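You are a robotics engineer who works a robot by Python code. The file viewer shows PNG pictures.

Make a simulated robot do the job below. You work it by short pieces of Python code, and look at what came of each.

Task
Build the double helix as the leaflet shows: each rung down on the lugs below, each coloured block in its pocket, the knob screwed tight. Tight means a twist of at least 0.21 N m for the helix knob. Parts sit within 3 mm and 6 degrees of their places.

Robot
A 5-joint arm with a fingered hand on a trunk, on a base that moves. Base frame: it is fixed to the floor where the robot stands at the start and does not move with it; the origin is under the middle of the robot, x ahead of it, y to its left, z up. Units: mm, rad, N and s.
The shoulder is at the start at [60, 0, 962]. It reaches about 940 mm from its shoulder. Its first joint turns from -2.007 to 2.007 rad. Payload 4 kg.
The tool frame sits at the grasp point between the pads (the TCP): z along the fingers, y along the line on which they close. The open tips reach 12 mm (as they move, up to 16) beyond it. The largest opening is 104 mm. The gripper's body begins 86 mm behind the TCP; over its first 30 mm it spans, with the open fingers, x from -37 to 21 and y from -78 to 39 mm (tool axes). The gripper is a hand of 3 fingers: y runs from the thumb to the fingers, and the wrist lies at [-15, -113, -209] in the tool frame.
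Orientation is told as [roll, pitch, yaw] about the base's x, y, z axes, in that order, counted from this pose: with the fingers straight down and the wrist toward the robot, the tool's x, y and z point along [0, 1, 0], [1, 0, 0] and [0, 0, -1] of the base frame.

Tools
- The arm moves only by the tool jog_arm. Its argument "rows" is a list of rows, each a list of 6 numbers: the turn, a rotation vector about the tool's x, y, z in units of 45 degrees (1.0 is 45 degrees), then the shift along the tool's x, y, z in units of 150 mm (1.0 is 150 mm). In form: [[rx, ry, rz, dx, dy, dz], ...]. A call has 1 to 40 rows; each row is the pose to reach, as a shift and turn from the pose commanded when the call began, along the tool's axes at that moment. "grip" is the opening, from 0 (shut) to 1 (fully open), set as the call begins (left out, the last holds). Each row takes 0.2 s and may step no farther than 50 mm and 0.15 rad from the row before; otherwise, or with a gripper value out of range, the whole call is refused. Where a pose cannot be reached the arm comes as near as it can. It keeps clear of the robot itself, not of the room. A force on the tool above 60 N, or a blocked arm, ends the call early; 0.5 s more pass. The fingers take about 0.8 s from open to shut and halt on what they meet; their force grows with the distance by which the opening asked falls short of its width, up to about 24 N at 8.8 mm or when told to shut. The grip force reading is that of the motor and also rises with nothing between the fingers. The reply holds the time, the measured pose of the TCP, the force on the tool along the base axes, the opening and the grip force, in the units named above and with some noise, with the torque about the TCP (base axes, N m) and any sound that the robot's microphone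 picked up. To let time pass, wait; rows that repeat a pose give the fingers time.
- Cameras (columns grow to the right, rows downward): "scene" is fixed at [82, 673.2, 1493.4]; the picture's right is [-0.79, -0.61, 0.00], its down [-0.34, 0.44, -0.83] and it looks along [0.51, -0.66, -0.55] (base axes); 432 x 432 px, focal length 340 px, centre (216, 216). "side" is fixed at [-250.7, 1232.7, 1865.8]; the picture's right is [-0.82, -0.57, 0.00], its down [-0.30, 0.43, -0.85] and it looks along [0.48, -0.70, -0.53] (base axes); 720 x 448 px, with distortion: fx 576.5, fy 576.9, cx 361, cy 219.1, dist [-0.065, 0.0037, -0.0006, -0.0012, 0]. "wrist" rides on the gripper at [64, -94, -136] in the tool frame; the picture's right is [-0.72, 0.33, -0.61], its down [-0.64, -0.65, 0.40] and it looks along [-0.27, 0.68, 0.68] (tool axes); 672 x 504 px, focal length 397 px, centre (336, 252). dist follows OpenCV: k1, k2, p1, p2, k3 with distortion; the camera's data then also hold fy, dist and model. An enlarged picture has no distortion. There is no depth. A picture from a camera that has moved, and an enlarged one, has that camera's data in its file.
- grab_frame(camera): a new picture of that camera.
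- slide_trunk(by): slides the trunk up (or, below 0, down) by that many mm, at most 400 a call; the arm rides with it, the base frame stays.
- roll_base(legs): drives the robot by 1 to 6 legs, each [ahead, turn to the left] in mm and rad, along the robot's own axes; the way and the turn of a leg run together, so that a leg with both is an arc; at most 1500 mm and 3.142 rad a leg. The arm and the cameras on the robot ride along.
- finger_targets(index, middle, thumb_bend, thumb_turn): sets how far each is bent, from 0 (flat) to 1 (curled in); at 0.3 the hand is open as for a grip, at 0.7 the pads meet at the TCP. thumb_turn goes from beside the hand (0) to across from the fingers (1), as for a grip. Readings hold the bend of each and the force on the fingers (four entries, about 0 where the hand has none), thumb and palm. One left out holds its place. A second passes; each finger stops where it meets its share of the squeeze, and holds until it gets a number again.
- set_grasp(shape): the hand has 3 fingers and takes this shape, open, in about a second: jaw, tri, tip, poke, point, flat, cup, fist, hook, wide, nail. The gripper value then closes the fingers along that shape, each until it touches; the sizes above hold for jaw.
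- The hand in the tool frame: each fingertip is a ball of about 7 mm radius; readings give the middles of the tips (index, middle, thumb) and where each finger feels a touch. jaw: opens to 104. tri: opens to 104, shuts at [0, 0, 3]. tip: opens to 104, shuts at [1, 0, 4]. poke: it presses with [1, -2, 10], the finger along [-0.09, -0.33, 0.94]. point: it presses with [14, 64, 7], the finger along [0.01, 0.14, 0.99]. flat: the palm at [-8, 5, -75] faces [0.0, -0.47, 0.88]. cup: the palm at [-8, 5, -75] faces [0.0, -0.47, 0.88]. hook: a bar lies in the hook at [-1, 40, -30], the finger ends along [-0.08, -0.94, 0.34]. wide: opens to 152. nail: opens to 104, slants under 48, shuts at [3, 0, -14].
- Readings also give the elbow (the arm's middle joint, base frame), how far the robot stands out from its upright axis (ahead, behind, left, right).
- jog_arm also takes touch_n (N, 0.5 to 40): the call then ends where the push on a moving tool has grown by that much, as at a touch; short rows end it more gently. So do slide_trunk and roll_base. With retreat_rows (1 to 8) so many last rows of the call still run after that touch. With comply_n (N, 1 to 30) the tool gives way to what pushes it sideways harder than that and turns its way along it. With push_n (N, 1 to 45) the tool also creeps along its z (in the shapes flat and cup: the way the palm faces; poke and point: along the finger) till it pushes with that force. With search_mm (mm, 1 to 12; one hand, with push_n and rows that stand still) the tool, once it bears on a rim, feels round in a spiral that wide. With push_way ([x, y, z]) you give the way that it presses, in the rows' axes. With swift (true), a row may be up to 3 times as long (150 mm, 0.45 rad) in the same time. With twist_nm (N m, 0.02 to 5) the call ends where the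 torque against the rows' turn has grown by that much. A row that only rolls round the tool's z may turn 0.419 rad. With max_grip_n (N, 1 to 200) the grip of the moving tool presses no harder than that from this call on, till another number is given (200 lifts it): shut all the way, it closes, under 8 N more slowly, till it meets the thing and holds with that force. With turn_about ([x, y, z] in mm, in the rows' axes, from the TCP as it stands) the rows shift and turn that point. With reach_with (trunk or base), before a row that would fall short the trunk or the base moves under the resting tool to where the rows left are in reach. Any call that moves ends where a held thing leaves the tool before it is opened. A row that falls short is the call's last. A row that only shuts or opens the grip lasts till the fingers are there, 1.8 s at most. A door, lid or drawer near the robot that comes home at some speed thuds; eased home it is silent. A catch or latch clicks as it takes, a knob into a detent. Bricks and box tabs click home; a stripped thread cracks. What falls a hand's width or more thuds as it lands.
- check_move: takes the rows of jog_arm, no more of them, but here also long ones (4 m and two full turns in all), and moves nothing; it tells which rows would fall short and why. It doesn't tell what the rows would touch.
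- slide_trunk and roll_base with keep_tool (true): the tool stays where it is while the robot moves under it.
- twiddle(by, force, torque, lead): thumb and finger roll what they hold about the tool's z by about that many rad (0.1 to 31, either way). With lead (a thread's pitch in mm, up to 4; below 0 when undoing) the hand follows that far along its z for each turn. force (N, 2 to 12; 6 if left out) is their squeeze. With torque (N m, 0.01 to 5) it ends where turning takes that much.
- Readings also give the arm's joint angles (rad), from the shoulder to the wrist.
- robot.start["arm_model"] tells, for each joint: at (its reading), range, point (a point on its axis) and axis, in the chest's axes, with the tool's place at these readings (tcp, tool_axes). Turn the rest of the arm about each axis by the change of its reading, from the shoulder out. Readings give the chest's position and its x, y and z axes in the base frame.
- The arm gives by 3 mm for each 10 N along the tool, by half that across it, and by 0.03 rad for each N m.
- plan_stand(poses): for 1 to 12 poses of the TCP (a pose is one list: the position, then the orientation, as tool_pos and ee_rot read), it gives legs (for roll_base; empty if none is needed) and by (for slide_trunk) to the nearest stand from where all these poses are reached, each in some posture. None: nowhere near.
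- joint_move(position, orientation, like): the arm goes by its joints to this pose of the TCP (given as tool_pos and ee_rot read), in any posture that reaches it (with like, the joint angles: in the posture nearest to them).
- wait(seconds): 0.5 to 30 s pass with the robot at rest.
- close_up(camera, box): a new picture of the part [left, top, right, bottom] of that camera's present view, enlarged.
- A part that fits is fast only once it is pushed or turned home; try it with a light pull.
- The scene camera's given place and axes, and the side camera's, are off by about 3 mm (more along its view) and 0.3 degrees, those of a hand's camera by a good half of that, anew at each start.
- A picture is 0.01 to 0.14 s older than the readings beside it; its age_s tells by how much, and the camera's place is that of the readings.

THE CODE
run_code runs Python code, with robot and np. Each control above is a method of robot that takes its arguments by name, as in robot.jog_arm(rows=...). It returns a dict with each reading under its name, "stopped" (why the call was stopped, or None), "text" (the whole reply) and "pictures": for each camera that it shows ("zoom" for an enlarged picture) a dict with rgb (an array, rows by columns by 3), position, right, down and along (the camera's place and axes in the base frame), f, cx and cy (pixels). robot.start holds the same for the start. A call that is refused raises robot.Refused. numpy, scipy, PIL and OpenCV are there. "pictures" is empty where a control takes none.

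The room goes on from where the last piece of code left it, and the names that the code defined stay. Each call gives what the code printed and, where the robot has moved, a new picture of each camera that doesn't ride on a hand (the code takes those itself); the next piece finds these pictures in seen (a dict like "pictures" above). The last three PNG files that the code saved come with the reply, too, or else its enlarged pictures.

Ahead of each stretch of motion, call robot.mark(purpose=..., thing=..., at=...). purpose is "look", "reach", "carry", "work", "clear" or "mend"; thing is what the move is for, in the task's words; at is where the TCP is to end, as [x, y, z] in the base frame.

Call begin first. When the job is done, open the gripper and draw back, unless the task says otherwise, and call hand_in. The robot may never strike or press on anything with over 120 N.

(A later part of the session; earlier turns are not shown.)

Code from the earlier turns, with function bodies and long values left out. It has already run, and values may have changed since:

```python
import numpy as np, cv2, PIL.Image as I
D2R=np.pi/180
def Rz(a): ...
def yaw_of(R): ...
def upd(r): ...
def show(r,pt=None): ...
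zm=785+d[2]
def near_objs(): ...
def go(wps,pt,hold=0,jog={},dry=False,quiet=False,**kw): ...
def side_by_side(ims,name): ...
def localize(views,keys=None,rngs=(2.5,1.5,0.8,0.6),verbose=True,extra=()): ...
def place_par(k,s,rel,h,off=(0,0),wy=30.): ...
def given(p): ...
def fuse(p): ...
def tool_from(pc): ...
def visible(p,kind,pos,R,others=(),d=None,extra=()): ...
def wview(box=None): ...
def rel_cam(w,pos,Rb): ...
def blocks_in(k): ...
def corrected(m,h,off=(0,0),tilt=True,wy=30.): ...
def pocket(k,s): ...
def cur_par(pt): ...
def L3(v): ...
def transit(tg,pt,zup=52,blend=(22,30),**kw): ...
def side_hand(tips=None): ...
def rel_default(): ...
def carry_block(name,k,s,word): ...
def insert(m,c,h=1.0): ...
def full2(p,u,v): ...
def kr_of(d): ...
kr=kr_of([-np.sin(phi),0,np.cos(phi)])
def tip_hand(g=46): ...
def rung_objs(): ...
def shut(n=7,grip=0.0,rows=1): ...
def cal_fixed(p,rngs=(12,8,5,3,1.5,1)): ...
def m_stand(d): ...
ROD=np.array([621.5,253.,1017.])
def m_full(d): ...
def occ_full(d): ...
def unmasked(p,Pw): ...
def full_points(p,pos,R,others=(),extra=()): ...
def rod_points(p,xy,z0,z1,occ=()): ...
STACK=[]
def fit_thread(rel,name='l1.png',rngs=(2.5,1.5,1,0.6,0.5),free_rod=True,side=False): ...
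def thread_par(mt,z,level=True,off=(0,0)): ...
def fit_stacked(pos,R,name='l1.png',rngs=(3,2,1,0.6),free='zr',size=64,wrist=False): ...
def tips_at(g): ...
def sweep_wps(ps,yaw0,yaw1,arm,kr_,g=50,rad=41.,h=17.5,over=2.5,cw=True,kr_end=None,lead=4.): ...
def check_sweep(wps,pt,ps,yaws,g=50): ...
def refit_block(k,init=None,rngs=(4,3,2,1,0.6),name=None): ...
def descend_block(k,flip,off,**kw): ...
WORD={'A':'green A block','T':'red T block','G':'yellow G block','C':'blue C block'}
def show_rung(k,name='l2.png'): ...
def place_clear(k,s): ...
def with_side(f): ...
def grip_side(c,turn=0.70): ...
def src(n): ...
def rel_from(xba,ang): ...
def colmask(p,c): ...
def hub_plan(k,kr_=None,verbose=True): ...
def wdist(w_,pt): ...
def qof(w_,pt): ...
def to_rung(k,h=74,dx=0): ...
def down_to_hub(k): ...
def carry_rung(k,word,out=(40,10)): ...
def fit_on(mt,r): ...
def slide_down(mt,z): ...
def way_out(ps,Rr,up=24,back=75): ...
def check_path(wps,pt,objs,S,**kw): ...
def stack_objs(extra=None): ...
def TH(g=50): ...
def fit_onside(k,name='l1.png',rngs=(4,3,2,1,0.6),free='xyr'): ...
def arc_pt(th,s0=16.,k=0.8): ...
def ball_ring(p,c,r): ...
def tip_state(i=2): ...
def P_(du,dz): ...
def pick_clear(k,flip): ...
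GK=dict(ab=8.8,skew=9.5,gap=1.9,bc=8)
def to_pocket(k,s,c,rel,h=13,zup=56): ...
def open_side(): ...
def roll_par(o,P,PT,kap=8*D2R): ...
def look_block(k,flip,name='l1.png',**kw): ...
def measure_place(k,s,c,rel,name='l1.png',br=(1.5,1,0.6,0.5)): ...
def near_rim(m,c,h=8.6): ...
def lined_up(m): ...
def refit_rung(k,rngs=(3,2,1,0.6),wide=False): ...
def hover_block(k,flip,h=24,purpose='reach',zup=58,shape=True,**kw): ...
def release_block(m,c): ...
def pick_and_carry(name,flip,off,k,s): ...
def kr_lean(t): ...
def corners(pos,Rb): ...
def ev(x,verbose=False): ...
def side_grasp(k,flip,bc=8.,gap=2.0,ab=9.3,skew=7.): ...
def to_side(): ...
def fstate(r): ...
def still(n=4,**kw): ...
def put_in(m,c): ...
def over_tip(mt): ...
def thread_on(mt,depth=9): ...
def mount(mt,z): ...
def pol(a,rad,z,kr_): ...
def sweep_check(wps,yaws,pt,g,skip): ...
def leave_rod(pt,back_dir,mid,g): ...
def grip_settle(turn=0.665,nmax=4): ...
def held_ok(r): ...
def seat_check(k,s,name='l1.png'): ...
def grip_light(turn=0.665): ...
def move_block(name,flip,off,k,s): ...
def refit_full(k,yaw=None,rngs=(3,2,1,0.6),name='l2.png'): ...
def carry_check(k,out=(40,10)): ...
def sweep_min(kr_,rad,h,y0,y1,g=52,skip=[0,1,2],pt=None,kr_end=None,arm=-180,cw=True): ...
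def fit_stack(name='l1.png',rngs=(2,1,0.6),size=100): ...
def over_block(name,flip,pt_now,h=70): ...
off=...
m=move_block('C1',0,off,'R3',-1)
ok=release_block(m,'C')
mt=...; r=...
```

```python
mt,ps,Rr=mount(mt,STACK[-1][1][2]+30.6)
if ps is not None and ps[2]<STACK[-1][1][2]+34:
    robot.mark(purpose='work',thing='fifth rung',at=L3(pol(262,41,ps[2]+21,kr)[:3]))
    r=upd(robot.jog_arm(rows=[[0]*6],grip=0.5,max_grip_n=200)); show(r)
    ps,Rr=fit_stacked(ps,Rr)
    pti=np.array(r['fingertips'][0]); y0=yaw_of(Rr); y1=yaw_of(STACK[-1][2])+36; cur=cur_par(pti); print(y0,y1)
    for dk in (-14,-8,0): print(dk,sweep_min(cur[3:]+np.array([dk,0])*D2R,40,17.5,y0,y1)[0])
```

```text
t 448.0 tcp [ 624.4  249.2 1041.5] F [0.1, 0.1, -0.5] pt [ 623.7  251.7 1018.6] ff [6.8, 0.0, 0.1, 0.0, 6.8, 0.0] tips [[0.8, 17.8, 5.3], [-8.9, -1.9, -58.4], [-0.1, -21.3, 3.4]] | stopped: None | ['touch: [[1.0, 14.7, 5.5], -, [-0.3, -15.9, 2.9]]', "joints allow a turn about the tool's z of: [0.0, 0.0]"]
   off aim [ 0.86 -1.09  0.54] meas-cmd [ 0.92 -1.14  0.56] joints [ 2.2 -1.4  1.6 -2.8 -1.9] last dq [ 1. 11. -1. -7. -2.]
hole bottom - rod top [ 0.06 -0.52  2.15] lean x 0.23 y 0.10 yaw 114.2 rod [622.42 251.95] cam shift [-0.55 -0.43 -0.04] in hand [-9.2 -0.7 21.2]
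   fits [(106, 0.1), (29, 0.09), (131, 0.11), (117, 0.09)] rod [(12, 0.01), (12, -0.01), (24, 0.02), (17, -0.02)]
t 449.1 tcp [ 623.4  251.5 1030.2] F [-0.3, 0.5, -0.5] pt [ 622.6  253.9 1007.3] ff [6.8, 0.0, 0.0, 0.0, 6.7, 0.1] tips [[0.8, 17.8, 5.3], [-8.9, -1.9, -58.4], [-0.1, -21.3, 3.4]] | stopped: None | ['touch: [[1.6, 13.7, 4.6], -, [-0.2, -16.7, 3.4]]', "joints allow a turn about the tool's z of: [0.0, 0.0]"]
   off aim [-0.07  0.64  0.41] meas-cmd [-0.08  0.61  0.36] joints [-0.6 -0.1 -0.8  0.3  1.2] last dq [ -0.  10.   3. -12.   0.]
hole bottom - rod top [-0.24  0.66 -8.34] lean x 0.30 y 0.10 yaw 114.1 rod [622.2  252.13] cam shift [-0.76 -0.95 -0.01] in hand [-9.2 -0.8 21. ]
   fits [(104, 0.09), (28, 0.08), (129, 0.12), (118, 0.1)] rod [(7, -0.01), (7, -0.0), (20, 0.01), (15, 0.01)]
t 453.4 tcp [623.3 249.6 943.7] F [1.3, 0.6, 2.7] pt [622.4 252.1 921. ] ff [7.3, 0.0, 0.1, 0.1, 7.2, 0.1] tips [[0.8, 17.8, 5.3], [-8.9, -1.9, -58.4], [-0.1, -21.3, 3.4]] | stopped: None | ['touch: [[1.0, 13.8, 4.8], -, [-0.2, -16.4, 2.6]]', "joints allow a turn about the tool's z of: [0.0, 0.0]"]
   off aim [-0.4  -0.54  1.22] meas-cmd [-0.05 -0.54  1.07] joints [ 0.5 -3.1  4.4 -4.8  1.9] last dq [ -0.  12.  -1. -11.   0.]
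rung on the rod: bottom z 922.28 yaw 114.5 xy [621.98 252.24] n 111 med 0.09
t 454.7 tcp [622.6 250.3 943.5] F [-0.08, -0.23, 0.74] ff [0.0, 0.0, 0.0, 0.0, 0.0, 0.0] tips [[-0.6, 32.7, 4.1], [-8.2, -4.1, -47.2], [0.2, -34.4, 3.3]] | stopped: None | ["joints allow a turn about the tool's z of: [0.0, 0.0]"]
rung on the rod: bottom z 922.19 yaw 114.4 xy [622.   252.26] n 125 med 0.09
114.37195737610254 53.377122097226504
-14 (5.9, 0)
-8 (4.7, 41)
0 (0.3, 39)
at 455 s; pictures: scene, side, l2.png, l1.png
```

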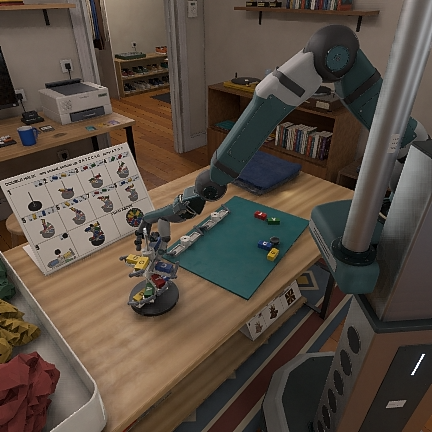

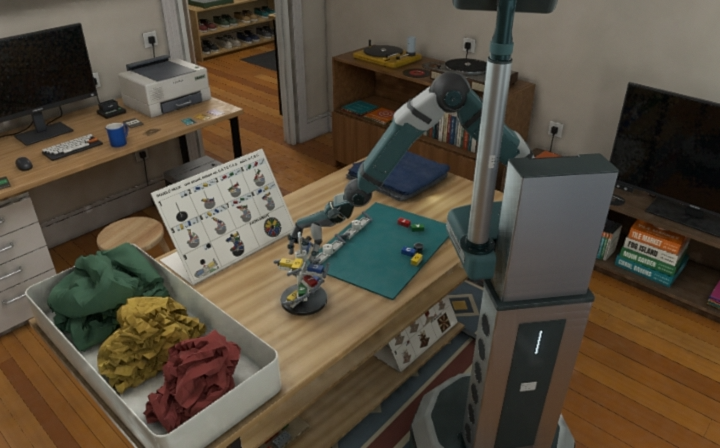

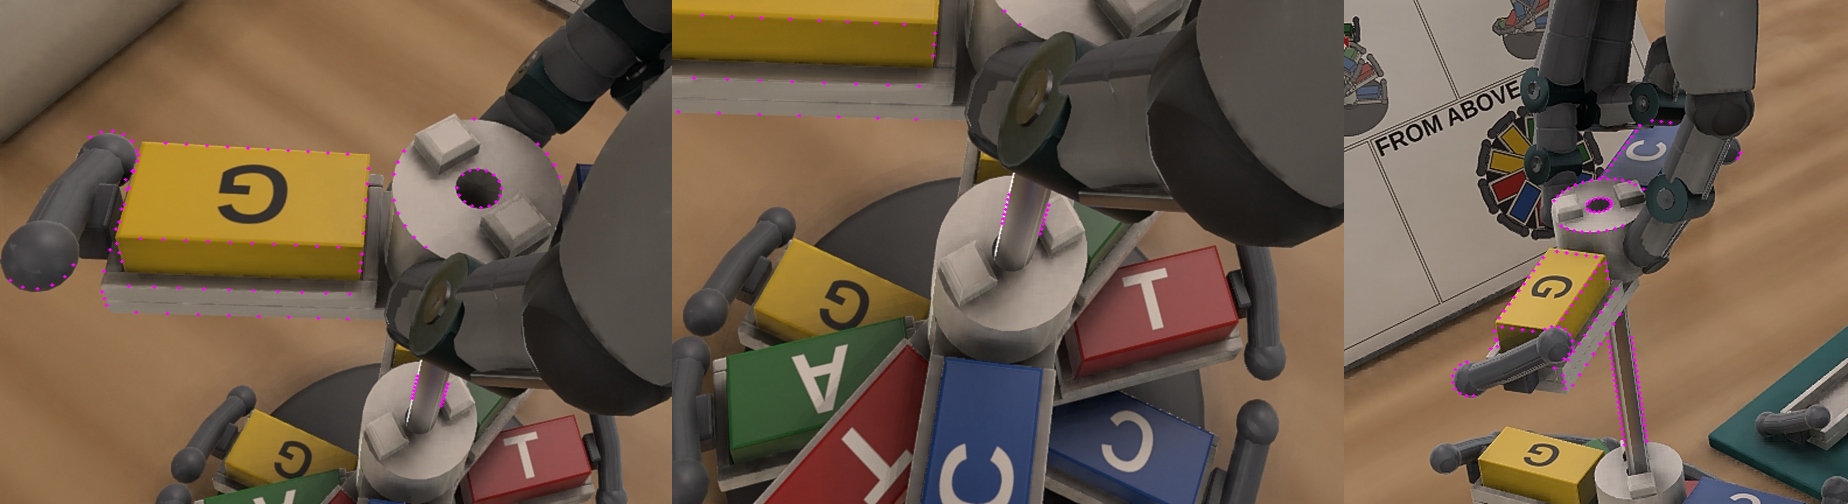

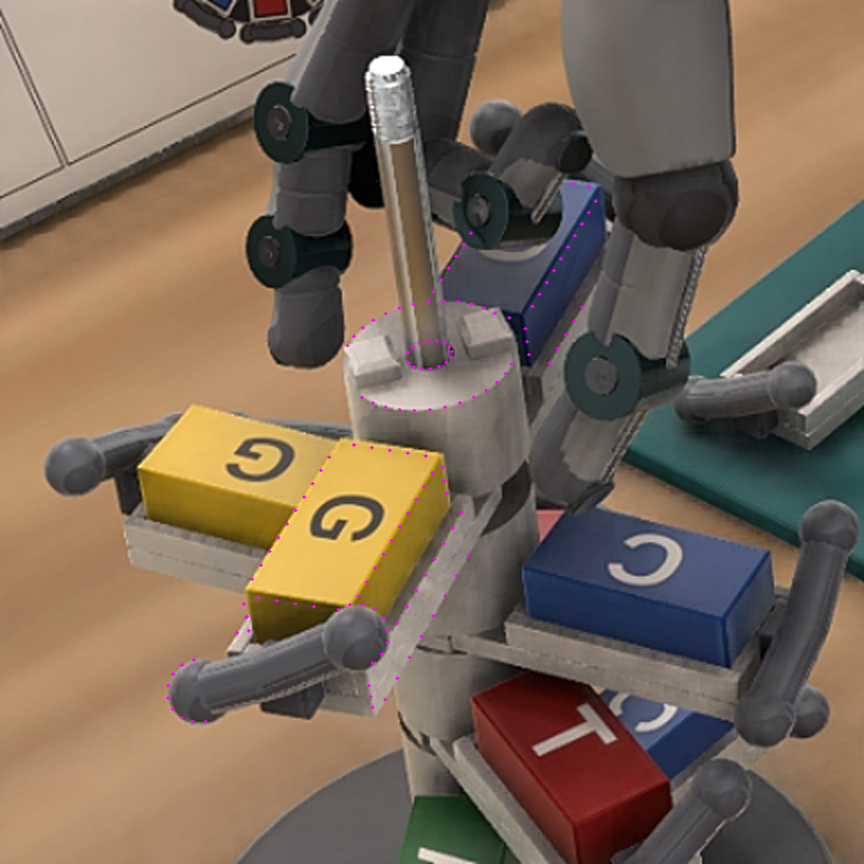

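```python
def push_cw(y0,y1,over=-2,dk=-14,rad=40):
    global pti
    cur=cur_par(pti); krp=cur[3:]+np.array([dk,0])*D2R
    wps=sweep_wps(ps,y0,y1,-180,krp,over=over,rad=rad); sm=sweep_min(krp,rad,17.5,y0,y1)[0]
    a0=np.degrees(np.arctan2(wps[0][1]-ROD[1],wps[0][0]-ROD[0])); ac=np.degrees(np.arctan2(cur[1]-ROD[1],cur[0]-ROD[0]))
    via=pol((a0+ac)/2,38,ps[2]+18,(cur[3:]+krp)/2)
    c=check_path([via,wps[0]],pti,stack_objs(('full',ps,Rr)),TH(52),blend=5); print(sm,c)
    assert min(v[0] for v in c.values())>2 and sm[0]>3
    r=go([via]+wps,pti,blend=2,vmax=4,vend=1,acc=0.6,jog=dict(touch_n=2.5))
    return fit_stacked(ps-[0,0,2],Rz((y1+1)*D2R),rngs=(4,3,2,1,0.6))
ps2,Rr2=push_cw(y0,y1)
```

```text
(5.9, 0) {'new': (4.8, 0, 2, 3), 'rod': (18.7, 18, 0, 3), 's3': (22.8, 0, 0, 3)}
t 459.6 tcp [584.  211.7 950.3] F [-0.1, -0.5, -0.6] pt [615.1 212.8 939.5] ff [0.0, 0.1, 0.0, 0.1, 0.1, 0.0] tips [[-0.6, 32.7, 4.1], [-8.9, -3.7, -47.4], [0.2, -34.4, 3.3]] | stopped: None | ["joints allow a turn about the tool's z of: [0.0, 0.0]"]
   off aim [-0.17 -0.02 -0.18] meas-cmd [-0.04 -0.47  0.1 ] joints [ 0.5 -0.5 -1.3  5.1  4. ] last dq [-3. -4.  7. -3.  0.]
rung on the rod: bottom z 917.63 yaw 51.5 xy [622.05 252.33] n 166 med 0.14
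at 460 s; pictures: scene, side, l1.png
```

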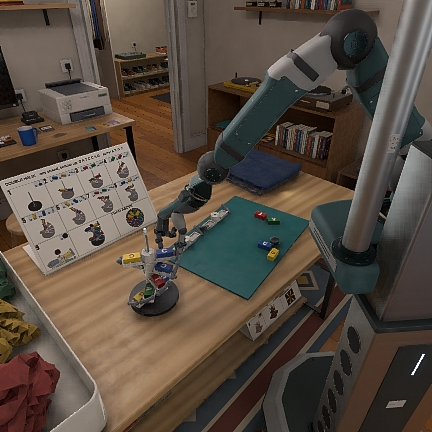

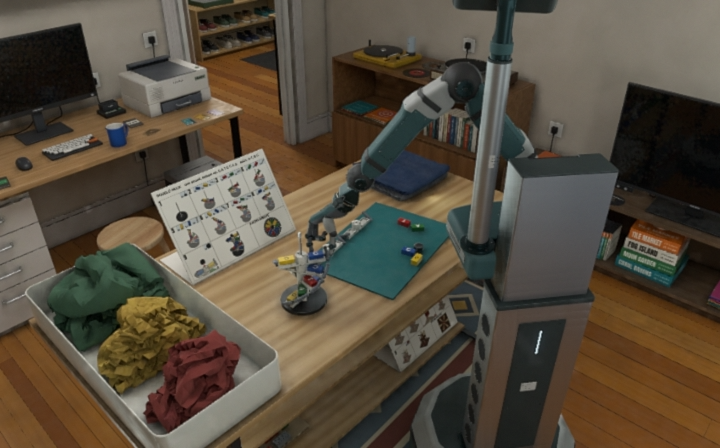

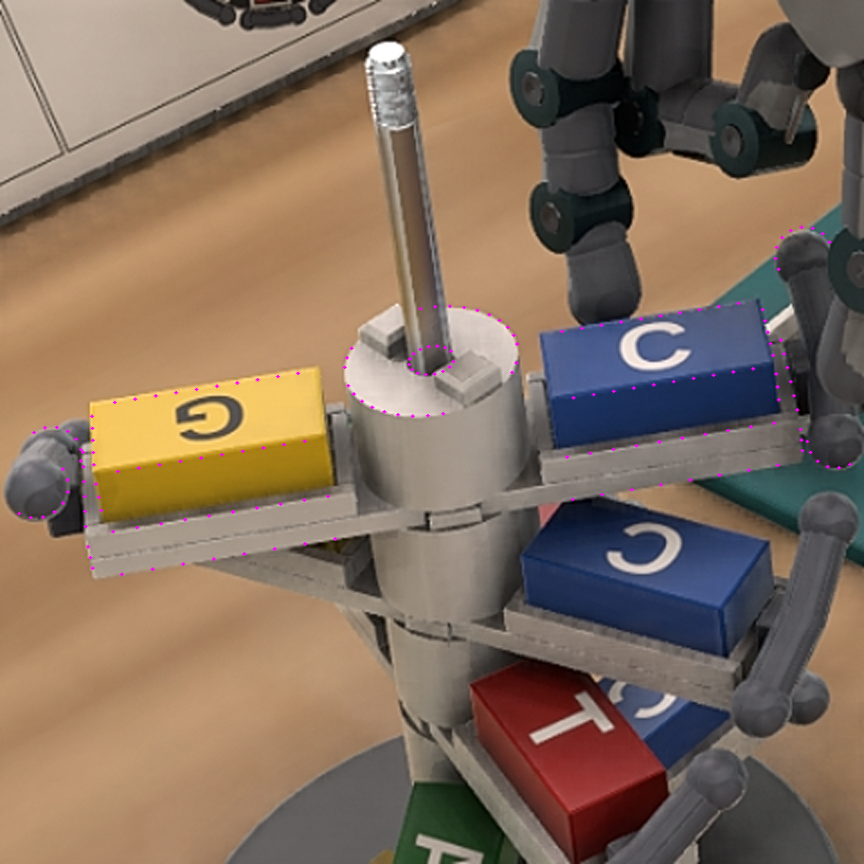

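```python
STACK.append(('full',ps2,Rr2)); fit_stack()
for k in ('T3','A3'):
    refit_block(k)
    for f in (0,1): pick_clear(k,f)
refit_rung('R4'); refit_rung('R7')
place_clear('R4',1); place_clear('R4',-1)
```

```text
rung 1 z 806.80 (step 0.00) yaw 91.4 off nominal -0.6 n 64 med 0.18
rung 2 z 834.36 (step 27.56) yaw 126.1 off nominal -1.9 n 76 med 0.11
rung 3 z 862.77 (step 28.41) yaw 162.2 off nominal -1.8 n 85 med 0.13
rung 4 z 889.58 (step 26.81) yaw 16.7 off nominal -3.3 n 105 med 0.13
rung 5 z 917.66 (step 28.08) yaw 51.6 off nominal -4.4 n 185 med 0.17
T3 [ 589.1 -257.8  787.7] 2.2 {'n': [126], 'med': 0.094, 'inl': 0.92, 'dx': [-0.0, 0.0, 0.0]}
T3 0 {'T3': (8.3, 11), 'A3': (13.1, 40), 'R7': (78.6, 19)} rho -12
T3 1 {'A3': (5.3, 13), 'T3': (8.3, 11), 'R7': (61.7, 41)} rho 177
A3 [ 532.5 -254.7  787.7] 38.5 {'n': [126], 'med': 0.128, 'inl': 0.86, 'dx': [-0.0, 0.1, -0.0]}
A3 0 {'T3': (-10.0, 8), 'A3': (8.3, 11), 'knob': (100.5, 51)} rho -47
A3 1 {'A3': (8.3, 11), 'T3': (30.9, 40), 'knob': (58.0, 26)} rho 136
R4 [701.9  32.1 787.7] 92.8 {'n': 67, 'med': 0.051, 'inl': 0.96, 'dx': array([-0.04,  0.02,  0.06])}
R7 [ 710.  -139.6  787.7] 92.7 {'n': 127, 'med': 0.047, 'inl': 0.97, 'dx': array([-0.01,  0.01,  0.  ])}
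at the pocket {'R7': (118.7, 0)} [-1.21  1.22  1.    0.87 -1.1 ]
at the pocket {'R7': (7.0, 15)} [-1.03  0.98  1.53  0.67  1.86]
at 460 s; pictures: l1.png
```

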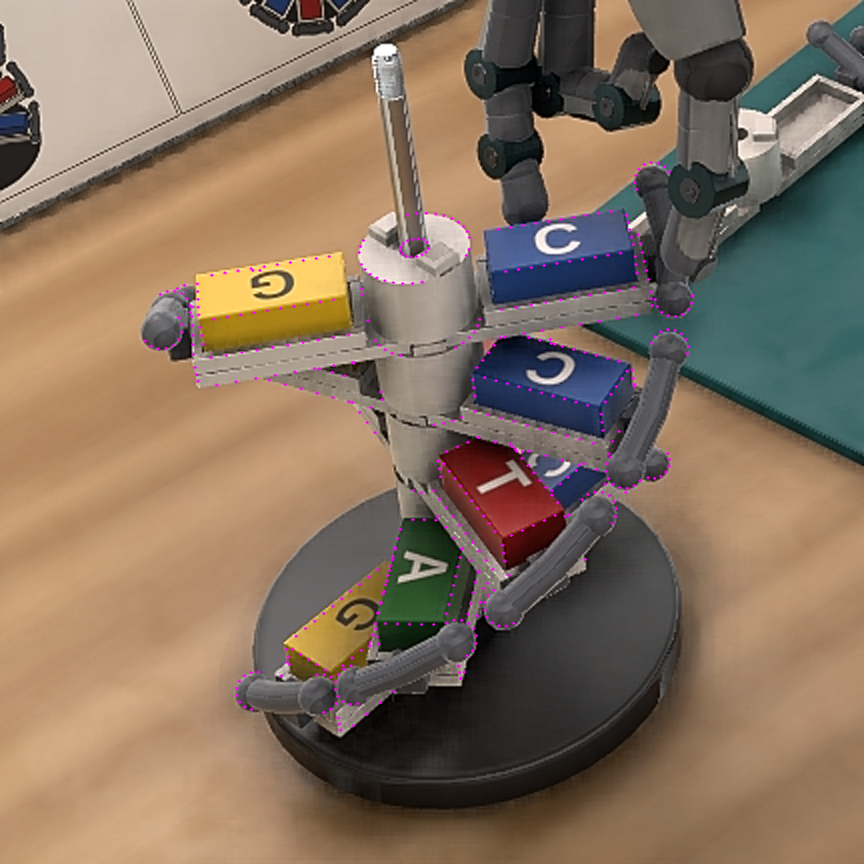

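```python
def rod_to_block(name,flip,back,h=70,g=52,up=30):
    end,at=over_block(name,flip,pti,h); C=cur_par(pti); a=C.copy(); a[:3]+=back+[0,0,3]; b=a.copy(); b[2]+=up; c=b.copy(); c[:3]+=[0,-70,12]
    d=c*0.22+end*0.78; d[2]=max(end[2]+50,zm+110); wps=[a,b,c,d,end]; bl=[2,12,35,45]
    cc=check_path(wps,pti,{**stack_objs(),**rung_objs()},TH(g),blend=bl); print(cc,[int(wdist(w_,pti)) for w_ in wps])
    assert min(v[0] for v in cc.values())>2.5
    robot.mark(purpose='reach',thing=WORD[name[0]],at=L3(at))
    return go(wps,pti,blend=bl,vmax=40,acc=9)
r=rod_to_block('T3',0,np.array([2,-1.5,0]))
to_side()
off=hover_block('T3',0,h=22,**GK)
```

```text
{'s4': (6.6, 0, 0, 70), 'rod': (27.6, 0, 0, 70), 's3': (30.9, 0, 0, 70), 'T3': (35.2, 0, 69, 70)} [452, 454, 417, 447, 500]
t 463.8 tcp [ 578.1 -282.3  866.2] F [-0.3, 0.3, -0.3] pt [ 601.5 -286.1  843.3] ff [0.0, 0.1, 0.0, 0.0, 0.0, 0.1] tips [[-0.6, 32.7, 4.1], [-8.9, -3.7, -47.4], [0.2, -34.4, 3.3]] | stopped: None | ["joints allow a turn about the tool's z of: [0.0, 0.0]"]
   off aim [ 0.27 -0.13 -0.18] meas-cmd [ 0.33 -0.11 -0.19] joints [ 0.1 -1.3  3.2 -6.1  4.8] last dq [ 30.  40. -43.  24. -36.]
t 465.1 tcp [ 578.1 -282.4  866.1] F [0.32, -0.11, -0.17] ff [0.0, 0.0, 0.0, 0.1, 0.0, 0.0] tips [[-0.6, 23.6, 23.0], [-9.6, 11.7, -28.6], [35.3, -27.6, -23.0]] | stopped: None | []
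[0.49, 0.85, 0.51, 0.78]
t 466.4 tcp [ 578.1 -282.4  866.1] F [-0.23, -0.26, -0.13] ff [0.0, 0.1, 0.0, 0.0, 0.0, 0.0] tips [[5.1, -0.8, -3.6], [-9.7, 2.1, -10.3], [46.1, 13.2, -5.4]] | stopped: None | []
[0.74, 0.77, 0.78, 0.65]
plan {'T3': (1.9, 0), 'A3': (28.7, 0), 'R7': (78.7, 19)}
t 467.6 tcp [ 578.8 -282.8  818.9] F [0.1, 0.0, 0.8] pt [ 590.  -258.1  810.1] ff [0.1, 0.0, 0.0, 0.0, 0.0, 0.0] tips [[5.1, -0.8, -3.6], [-9.7, 1.0, -8.9], [48.4, 13.7, -6.9]] | stopped: None | ["joints allow a turn about the tool's z of: [0.0, 0.0]"]
   off aim [ 0.94 -0.36  0.44] meas-cmd [0.68 0.02 0.61] joints [-0.4  0.4 -3.5  4.5  1.6] last dq [ -0.  48. -14. -34.  -0.]
T3 [ 589.1 -257.8  787.7] 1.8 {'n': [110], 'med': 0.17, 'inl': 0.83, 'dx': [0.0, 0.0, -0.4]}
true - read [-0.02 -0.08  0.74  0.01  0.   -0.56] n 62 med 0.113
wrist fit {'n': [48], 'med': 0.027, 'inl': 1.0, 'dx': [-0.2, 0.1, 0.3]}
true-cmd [1.22 0.29 1.3 ] {'T3': (1.8, 0), 'A3': (28.4, 0), 'R7': (78.7, 19)}
at 468 s; pictures: scene, side, l1.png
```

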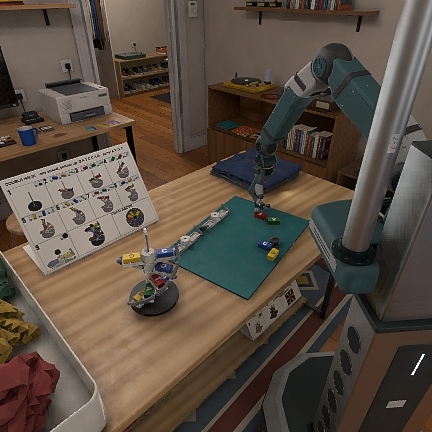

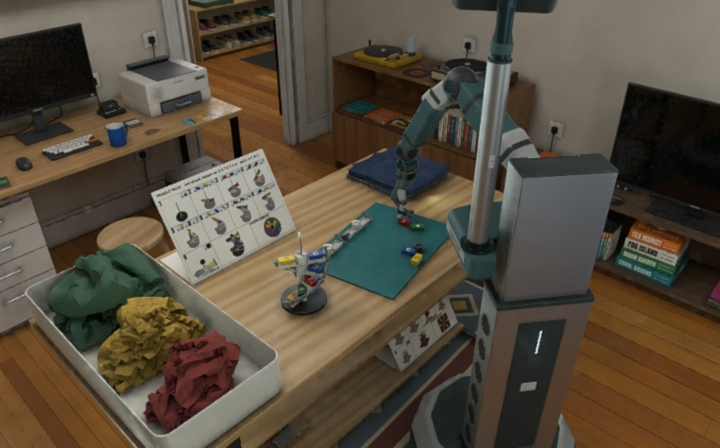

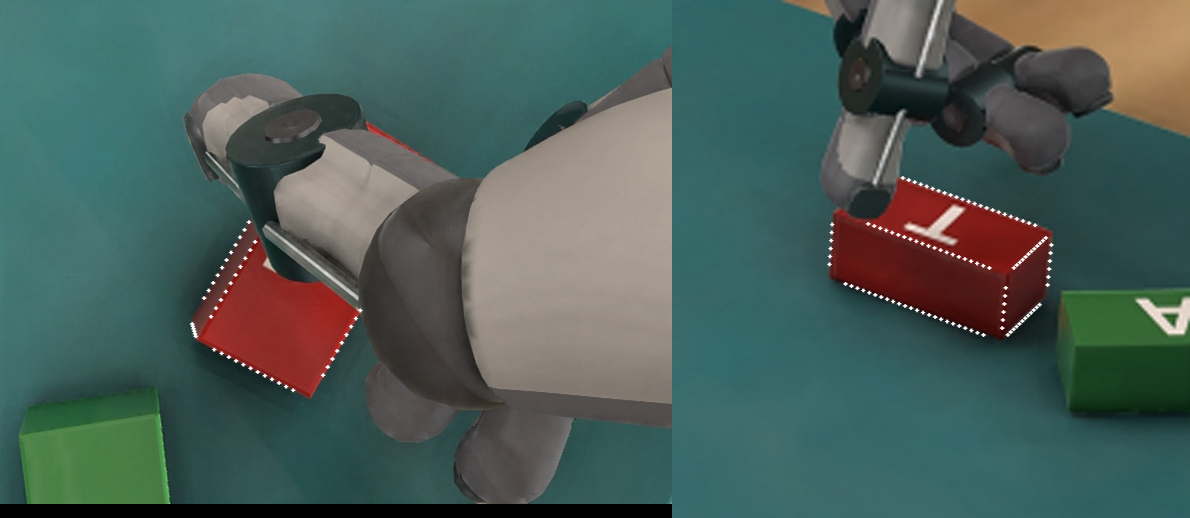

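```python
m=move_block('T3',0,off,'R4',1)
```

```text
t 468.9 tcp [ 576.7 -281.9  797.2] F [0.6, 0.2, 0.0] pt [ 587.9 -257.2  788.4] ff [0.0, 0.0, 0.0, 0.1, 0.0, 0.1] tips [[5.1, -0.8, -3.6], [-9.7, 1.0, -8.9], [48.4, 13.7, -6.9]] | stopped: None | ["joints allow a turn about the tool's z of: [0.0, 0.0]"]
   off aim [-0.06  0.63  1.39] meas-cmd [-0.09  0.68  1.39] joints [-1.3 -3.2  1.2  3.3  0.9] last dq [  0.  36. -13. -23.   0.]
  t 470.2 [0.74, 0.76, 0.77, 0.71] ff 2.4 1.8 idx [ 5.1 -0.8 -3.6] th [42.1  9.2 -3.3] touch [[11.2, -0.7, -2.0], [33.2, 10.2, -8.4]]
gripped at [22.4  7.   9.3] {'n': [56], 'med': 0.056, 'inl': 1.0, 'dx': [0.8, -1.7, 2.1]}
tilt left [0.8 0.3 0. ] rho -61.0
t 473.9 tcp [720.2  64.6 815.6] F [0.4, -0.9, -1.3] pt [699.2  73.8 805.7] ff [2.1, 0.1, 0.1, 0.0, 2.3, 0.0] tips [[5.9, -2.4, -5.1], [-9.7, 1.0, -8.9], [44.5, 8.3, -4.4]] | stopped: None | ['touch: [[15.7, 9.4, -14.7], -, [35.1, 2.5, -12.7]]', "joints allow a turn about the tool's z of: [0.0, 0.0]"]
   off aim [-0.72  0.29  0.55] meas-cmd [-1.2  -0.2   0.29] joints [-0.1 -0.7  1.1  3.8  3.5] last dq [ -1.  50. -25. -25.  -2.]
block in pocket frame: along 2.07 across 0.38 up 14.50 yaw -1.0 roll -5.3 pitch 2.6 | hand [23.4  6.8  8.6] [ 9.2  3.3 -1.8] {'n': [54, 25], 'med': 0.038, 'inl': 0.96, 'dx': [-0.2, 0.1, 0.6, 0.5, -0.1, -1.9]} | rung [-0.01 -0.03  0.02] 97 1.0
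  t 473.9 [0.75, 0.76, 0.77, 0.68] ff 2.1 2.3 idx [ 5.9 -2.4 -5.1] th [44.5  8.3 -4.4] touch [[15.7, 16.4, -6.1], [35.1, 9.6, -8.6]]
t 474.8 tcp [723.   62.7 808.7] F [-0.4, 0.8, 0.4] pt [700.   71.8 801.1] ff [2.1, 0.0, 0.0, 0.1, 2.1, 0.0] tips [[5.9, -2.4, -5.1], [-9.7, 1.0, -8.9], [44.5, 8.3, -4.4]] | stopped: None | ['touch: [[16.4, 9.8, -13.8], -, [35.6, 1.8, -13.6]]', "joints allow a turn about the tool's z of: [0.0, 0.0]"]
   off aim [ 0.16 -0.87  0.95] meas-cmd [ 0.23 -0.85  1.03] joints [ 1.5 -2.7  2.3  0.5  0.5] last dq [   1.  115. -204.  188.  -25.]
block in pocket frame: along -0.49 across 0.87 up 8.26 yaw -0.3 roll 2.8 pitch 2.3 | hand [23.5  7.1  8.9] [ 8.9  0.5 -3.4] {'n': [54, 24], 'med': 0.041, 'inl': 0.99, 'dx': [0.1, -0.0, -0.3, -0.3, -0.1, 0.1]} | rung [-0.01 -0.    0.02] 85 1.0
release height 1.8
t 476.0 tcp [723.9  65.4 800.6] F [-0.5, 0.5, 0.3] pt [700.8  74.7 792.7] ff [2.4, 0.0, 0.1, 0.0, 2.2, 0.0] tips [[5.9, -2.4, -5.1], [-9.7, 1.0, -8.9], [43.9, 10.1, -4.1]] | stopped: None | ['touch: [[14.6, 11.2, -13.1], -, [35.1, 1.8, -12.4]]', "joints allow a turn about the tool's z of: [0.0, 0.0]"]
   off aim [ 0.22  1.16 -0.63] meas-cmd [ 0.4   1.43 -0.56] joints [-1.9  4.4 -7.5  2.2  1.1] last dq [-0.  8. -6. -2.  0.]
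block in pocket frame: along -0.03 across -0.30 up 1.70 yaw 0.1 roll 2.8 pitch 1.5 | hand [23.6  6.9  8.7] [ 8.7  0.4 -2.6] {'n': [51, 20], 'med': 0.045, 'inl': 0.92, 'dx': [-0.0, -0.0, 0.2, 0.0, 0.1, 0.6]} | rung [ 0.31 -0.11 -0.18] 81 1.0
  t 476.0 [0.75, 0.76, 0.77, 0.68] ff 2.4 2.2 idx [ 5.9 -2.4 -5.1] th [43.9 10.1 -4.1] touch [[14.6, 16.8, -3.7], [35.1, 8.9, -8.8]]
at 476 s; pictures: scene, side, l1.png
```

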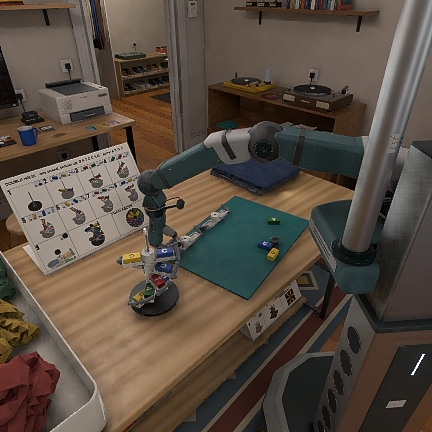

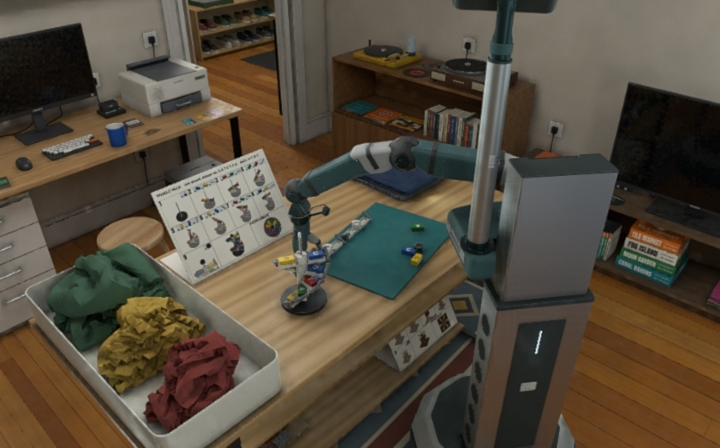

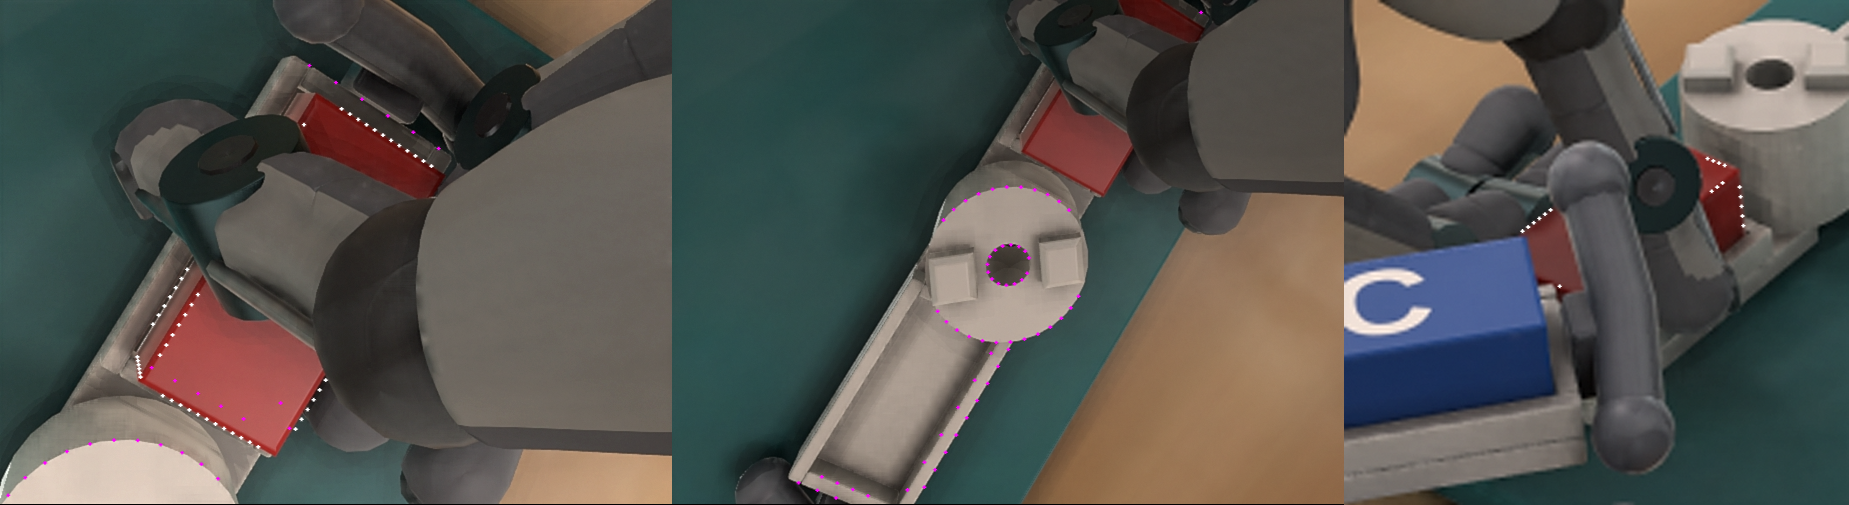

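```python
ok=release_block(m,'T'); print(ok)
if ok:
    off=hover_block('A3',1,h=22,**GK)
    show_rung('R4')
```

```text
t 477.3 tcp [723.4  65.4 800.6] F [-0.18, 0.08, 1.23] ff [0.1, 0.0, 0.0, 0.1, 0.1, 0.1] tips [[5.9, 1.2, -0.1], [-9.7, 1.0, -8.9], [54.5, 8.9, -9.0]] | stopped: None | []
[0.73, 0.76, 0.73, 0.56]
True
plan {'A3': (1.6, 41), 'knob': (56.5, 24), 'C4': (92.0, 20)}
t 484.9 tcp [ 526.  -228.2  817.5] F [-0.1, 0.0, 0.1] pt [ 532.  -255.4  808.7] ff [0.0, 0.2, 0.1, 0.0, 0.1, 0.0] tips [[4.8, -0.1, -2.9], [-9.7, 1.0, -8.9], [51.1, 8.1, -8.3]] | stopped: None | ["joints allow a turn about the tool's z of: [0.0, 0.0]"]
   off aim [-0.47 -0.7  -0.98] meas-cmd [-0.67 -0.54 -0.46] joints [ 2.4  1.1  0.   0.6 -6.2] last dq [  3.  71. -16. -55.  21.]
t 485.8 tcp [ 526.3 -228.1  817.4] F [-0.17, 0.25, 0.32] ff [0.0, 0.0, 0.0, 0.1, 0.1, 0.0] tips [[4.8, -0.1, -2.9], [-9.7, 1.0, -8.9], [49.4, 14.0, -6.2]] | stopped: None | []
[0.74, 0.76, 0.78, 0.61]
A3 [ 532.7 -255.3  787.7] 38.7 {'n': [55], 'med': 0.078, 'inl': 0.95, 'dx': [0.2, -0.6, 0.2]}
true - read [ 0.35 -0.48 -0.09 -0.09  0.03 -0.1 ] n 99 med 0.067
wrist fit {'n': [61], 'med': 0.02, 'inl': 1.0, 'dx': [0.1, 0.0, 0.1]}
true-cmd [-0.59 -1.46 -0.67] {'A3': (2.0, 0), 'knob': (58.3, 24), 'C4': (93.7, 20)}
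R4 [700.4  31.8 787.7] 95.0 {'n': 105, 'med': 0.046, 'inl': 0.91, 'dx': array([-1.76, -0.08,  2.37])}
  block 1 T height/tilts off the seat {'n': [47], 'med': 0.114, 'inl': 0.76, 'dx': [1.4, 1.4, -0.8]}
at 486 s; pictures: scene, side, l1.png, l2.png
```

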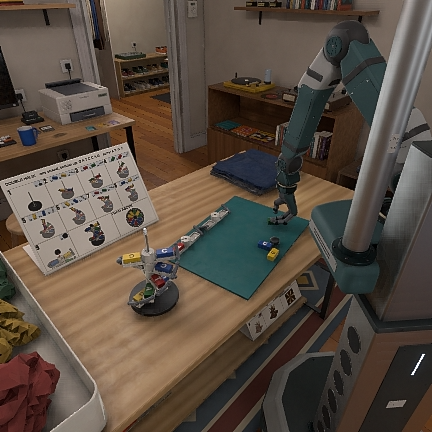

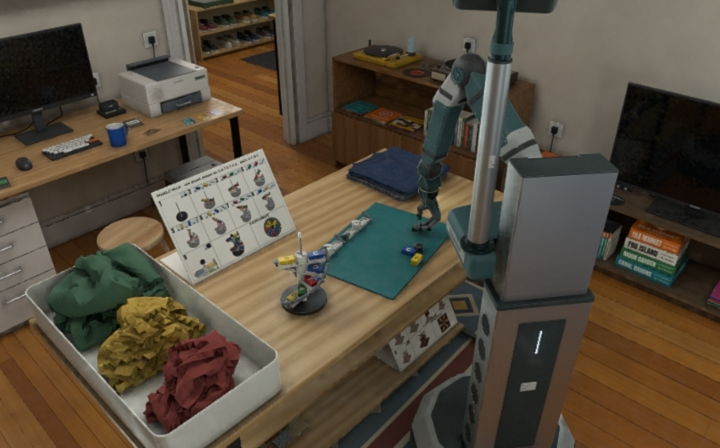

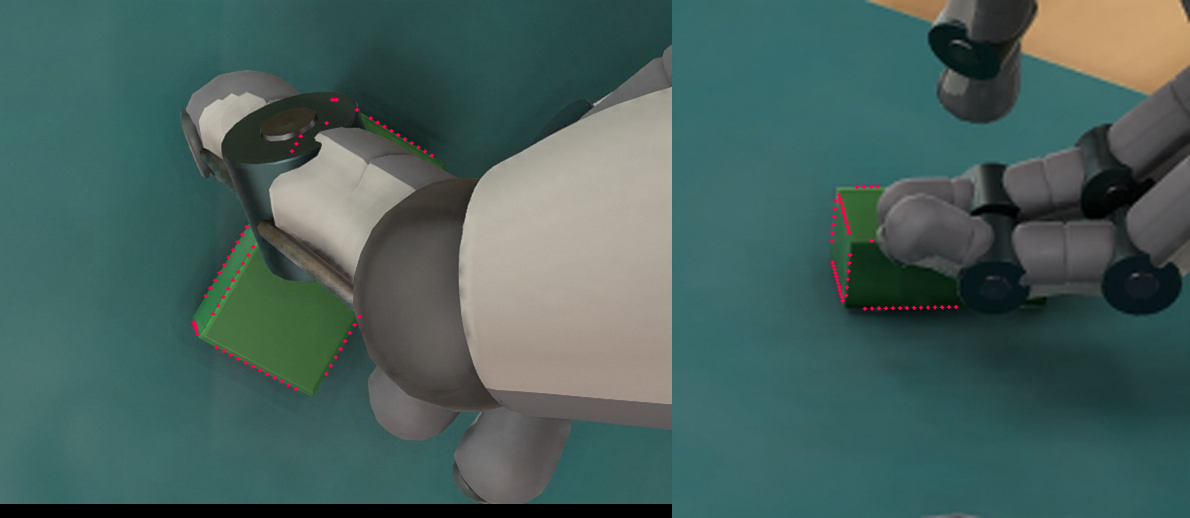

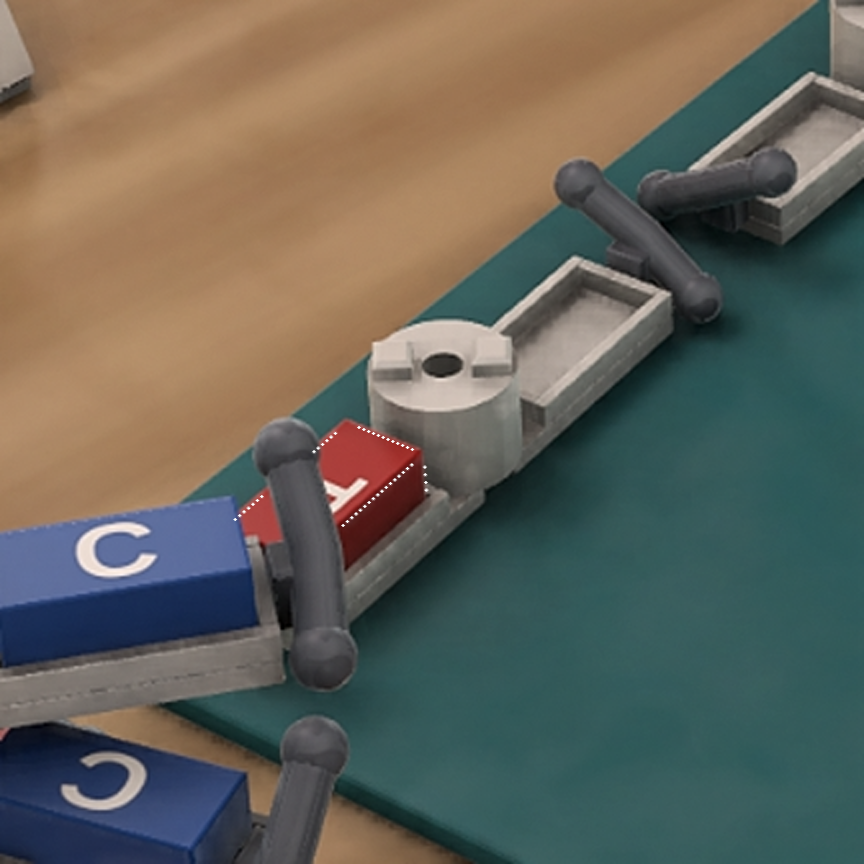

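```python
place_clear('R4',-1)
m=move_block('A3',1,off,'R4',-1)
```

```text
at the pocket {'R7': (6.0, 15), 'R4b1': (45.7, 0)} [-1.03  0.98  1.53  0.68  1.81]
t 487.1 tcp [ 527.2 -227.9  797. ] F [0.8, 0.0, -1.7] pt [ 532.7 -254.1  788.2] ff [0.0, 0.0, 0.1, 0.0, 0.1, 0.1] tips [[4.8, -0.1, -2.9], [-9.7, 1.0, -8.9], [49.4, 14.0, -6.2]] | stopped: None | ["joints allow a turn about the tool's z of: [0.0, 0.0]"]
   off aim [-0.56 -0.04  0.19] meas-cmd [-0.61 -0.1   0.18] joints [ 0.6 -0.9  0.5  2.2  0.4] last dq [ -0.  44. -14. -30.  -0.]
  t 488.2 [0.74, 0.76, 0.76, 0.71] ff 2.9 3.2 idx [ 5.5 -1.1 -3.9] th [41.8  7.7 -3.9] touch [[15.3, 14.0, -4.0], [33.9, 8.8, -8.7]]
gripped at [23.5  5.   9.3] {'n': [50], 'med': 0.065, 'inl': 0.94, 'dx': [0.6, 0.9, 0.5]}
tilt left [0.3 0.  0. ] rho 104.0
t 491.2 tcp [680.2  -2.3 816.3] F [0.3, -0.4, 0.2] pt [703.   -8.1 806. ] ff [1.7, 0.0, 0.0, 0.0, 1.8, 0.1] tips [[5.6, -0.3, -2.2], [-9.7, 1.0, -8.9], [41.8, 7.7, -3.9]] | stopped: None | ['touch: [[15.6, 9.8, -13.6], -, [33.9, 2.6, -12.5]]', "joints allow a turn about the tool's z of: [0.0, 0.0]"]
   off aim [-1.05  1.47  0.86] meas-cmd [-1.12  1.18  0.65] joints [-2.7 -2.5  2.6  1.7  3.7] last dq [ -1.  52. -19. -33.  -1.]
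block in pocket frame: along 1.25 across -0.79 up 13.36 yaw 0.7 roll -4.1 pitch 1.5 | hand [22.9  5.8  9.8] [ 9.4  1.6 -1.2] {'n': [57, 79], 'med': 0.067, 'inl': 0.94, 'dx': [-0.4, -0.1, -0.5, 0.6, -6.2, -1.3]} | rung [-0.   -0.04 -0.07] 88 0.89
  t 491.2 [0.74, 0.76, 0.77, 0.7] ff 1.7 1.8 idx [ 5.6 -0.3 -2.2] th [41.8  7.7 -3.9] touch [[15.6, 16.0, -5.0], [33.9, 9.6, -8.4]]
t 492.1 tcp [679.9  -2.5 810.1] F [0.0, -0.7, -0.2] pt [702.7  -9.9 801. ] ff [1.7, 0.0, 0.1, 0.1, 1.7, 0.0] tips [[5.6, -0.3, -2.2], [-9.7, 1.0, -8.9], [41.8, 7.7, -3.9]] | stopped: None | ['touch: [[13.9, 10.1, -14.0], -, [34.3, 1.7, -11.5]]', "joints allow a turn about the tool's z of: [0.0, 0.0]"]
   off aim [-1.42 -0.38  0.78] meas-cmd [-1.38 -0.3   0.66] joints [ 0.1 -4.1  6.4 -2.1 -0.7] last dq [  -3.  -17.   72. -131.    9.]
block in pocket frame: along 0.23 across -0.65 up 8.97 yaw -1.0 roll -0.0 pitch 1.4 | hand [22.7  5.8  9.5] [ 8.3  1.8 -1.5] {'n': [56, 77], 'med': 0.047, 'inl': 0.99, 'dx': [0.1, 0.0, 0.3, -0.2, -0.2, 2.3]} | rung [-0.01 -0.   -0.03] 86 0.99
release height 1.8
t 493.3 tcp [682.2  -4.6 800.9] F [-0.8, 0.4, -0.2] pt [704.9 -11.5 792.1] ff [2.3, 0.1, 0.0, 0.1, 1.8, 0.0] tips [[6.1, -0.9, -3.7], [-9.7, 1.0, -8.9], [41.8, 7.7, -3.9]] | stopped: None | ['touch: [[10.7, -0.3, 1.1], -, [34.6, 1.6, -12.0]]', "joints allow a turn about the tool's z of: [0.0, 0.0]"]
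   off aim [ 0.43 -2.27 -1.37] meas-cmd [ 0.54 -2.28 -1.23] joints [ 4.5  3.3 -2.2 -0.6 -6.4] last dq [-0.  8. -3. -5.  0.]
block in pocket frame: along 0.35 across 0.13 up 1.82 yaw 0.7 roll -2.0 pitch -0.1 | hand [22.1  5.3  9.5] [ 8.9  3.8 -0.1] {'n': [53, 60], 'med': 0.07, 'inl': 0.98, 'dx': [0.2, 0.1, -0.0, 0.6, 0.2, 3.7]} | rung [ 0.07 -0.39  0.01] 77 0.99
  t 493.3 [0.74, 0.76, 0.77, 0.7] ff 2.3 1.8 idx [ 6.1 -0.9 -3.7] th [41.8  7.7 -3.9] touch [[10.7, -0.9, 0.7], [34.6, 8.5, -8.6]]
at 493 s; pictures: scene, side, l1.png
```

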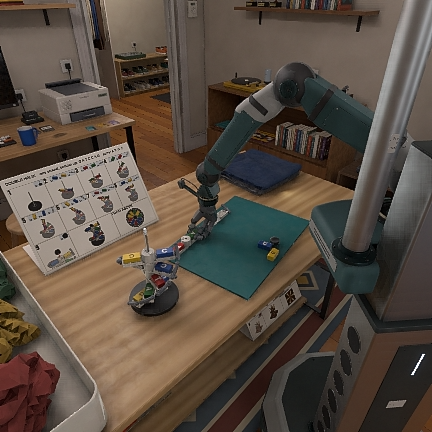

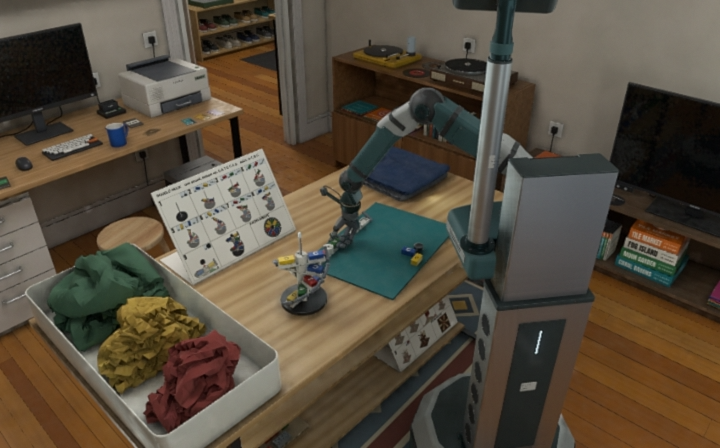

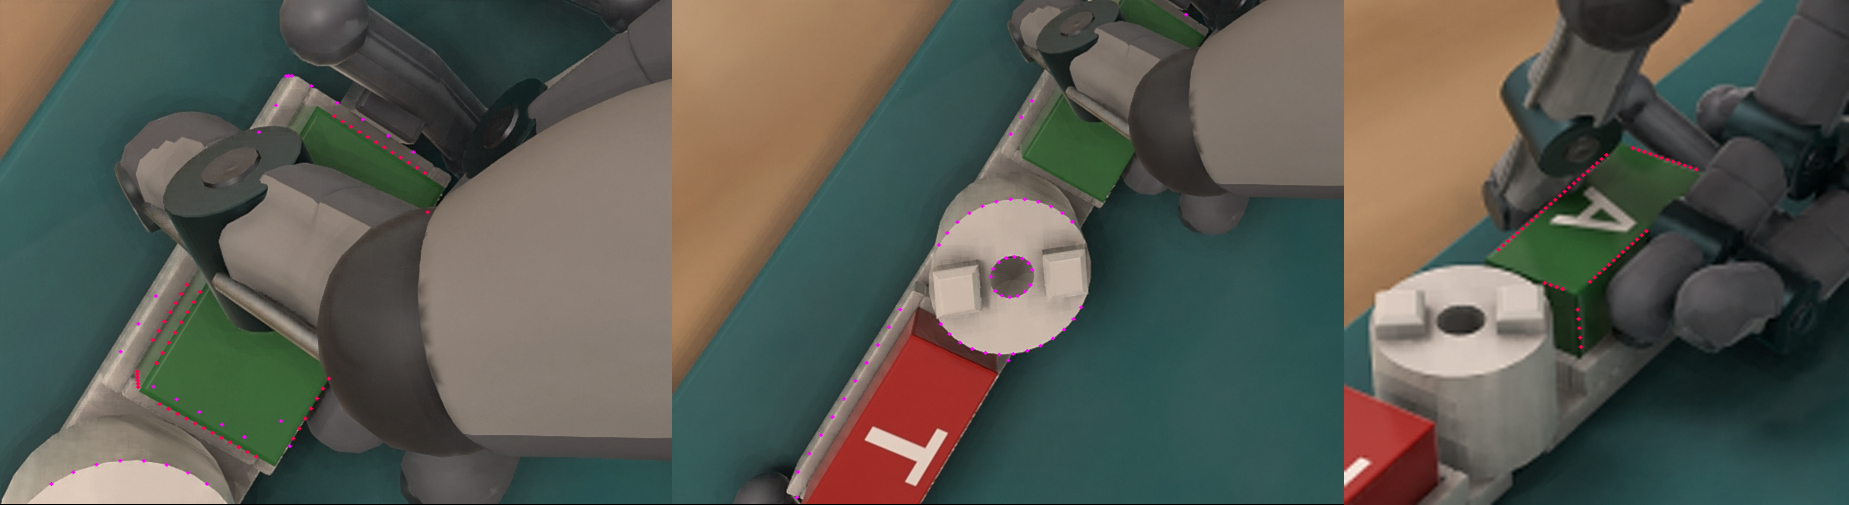

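```python
ok=release_block(m,'A'); print(ok)
if ok:
    P,p,R=hub_plan('R4')
    robot.mark(purpose='reach',thing='sixth rung',at=L3(p))
    r=to_rung('R4')
    refit_full('R4')
    a=seat_check('R4',-1); b=seat_check('R4',1); side_by_side([a,b],'l1.png')
```

```text
t 494.5 tcp [682.3  -4.7 800.7] F [0.02, 0.16, 0.16] ff [0.1, 0.0, 0.0, 0.1, 0.1, 0.0] tips [[5.7, -0.2, -2.2], [-10.4, 1.8, -9.0], [54.9, 11.2, -9.6]] | stopped: None | []
[0.74, 0.76, 0.75, 0.56]
True
R4 closing line azimuth -20.4 (rung 94.9) lands at 117.3 {'R4': (6.7, 18), 'R4b-1': (7.0, 44), 'R4b1': (11.1, 18)}
t 498.1 tcp [700.5  27.8 864.9] F [0.8, 0.4, -0.2] pt [700.9  29.7 862.2] ff [0.0, 0.1, 0.0, 0.0, 0.1, 0.0] tips [[5.9, -0.2, -2.5], [-10.4, 1.8, -9.0], [51.1, 9.1, -7.8]] | stopped: None | ["joints allow a turn about the tool's z of: [0.0, 0.0]"]
   off aim [ 0.43 -1.71  0.51] meas-cmd [ 0.92 -1.82  0.51] joints [ 3.3 -1.2 -1.3  3.1 -3.7] last dq [ -3.   6.  10. -51. -48.]
R4 [702.35  31.67 787.67] yaw 96.8 n 171 med 0.12
{'n': 67, 'med': 0.058, 'inl': 0.88, 'dx': array([-0.05,  0.  ,  0.19])} in pocket [0.12 0.31 1.42] {'n': [73], 'med': 0.043, 'inl': 0.94, 'dx': [-0.0, -0.1, 1.4, 0.4, 1.2, -0.8]}
{'n': 62, 'med': 0.051, 'inl': 0.92, 'dx': array([-0.05, -0.04, -0.61])} in pocket [-0.08 -0.08  0.86] {'n': [45], 'med': 0.058, 'inl': 0.94, 'dx': [0.2, 0.1, 0.9, 0.2, 0.8, 0.8]}
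at 498 s; pictures: scene, side, l2.png, l1.png
```

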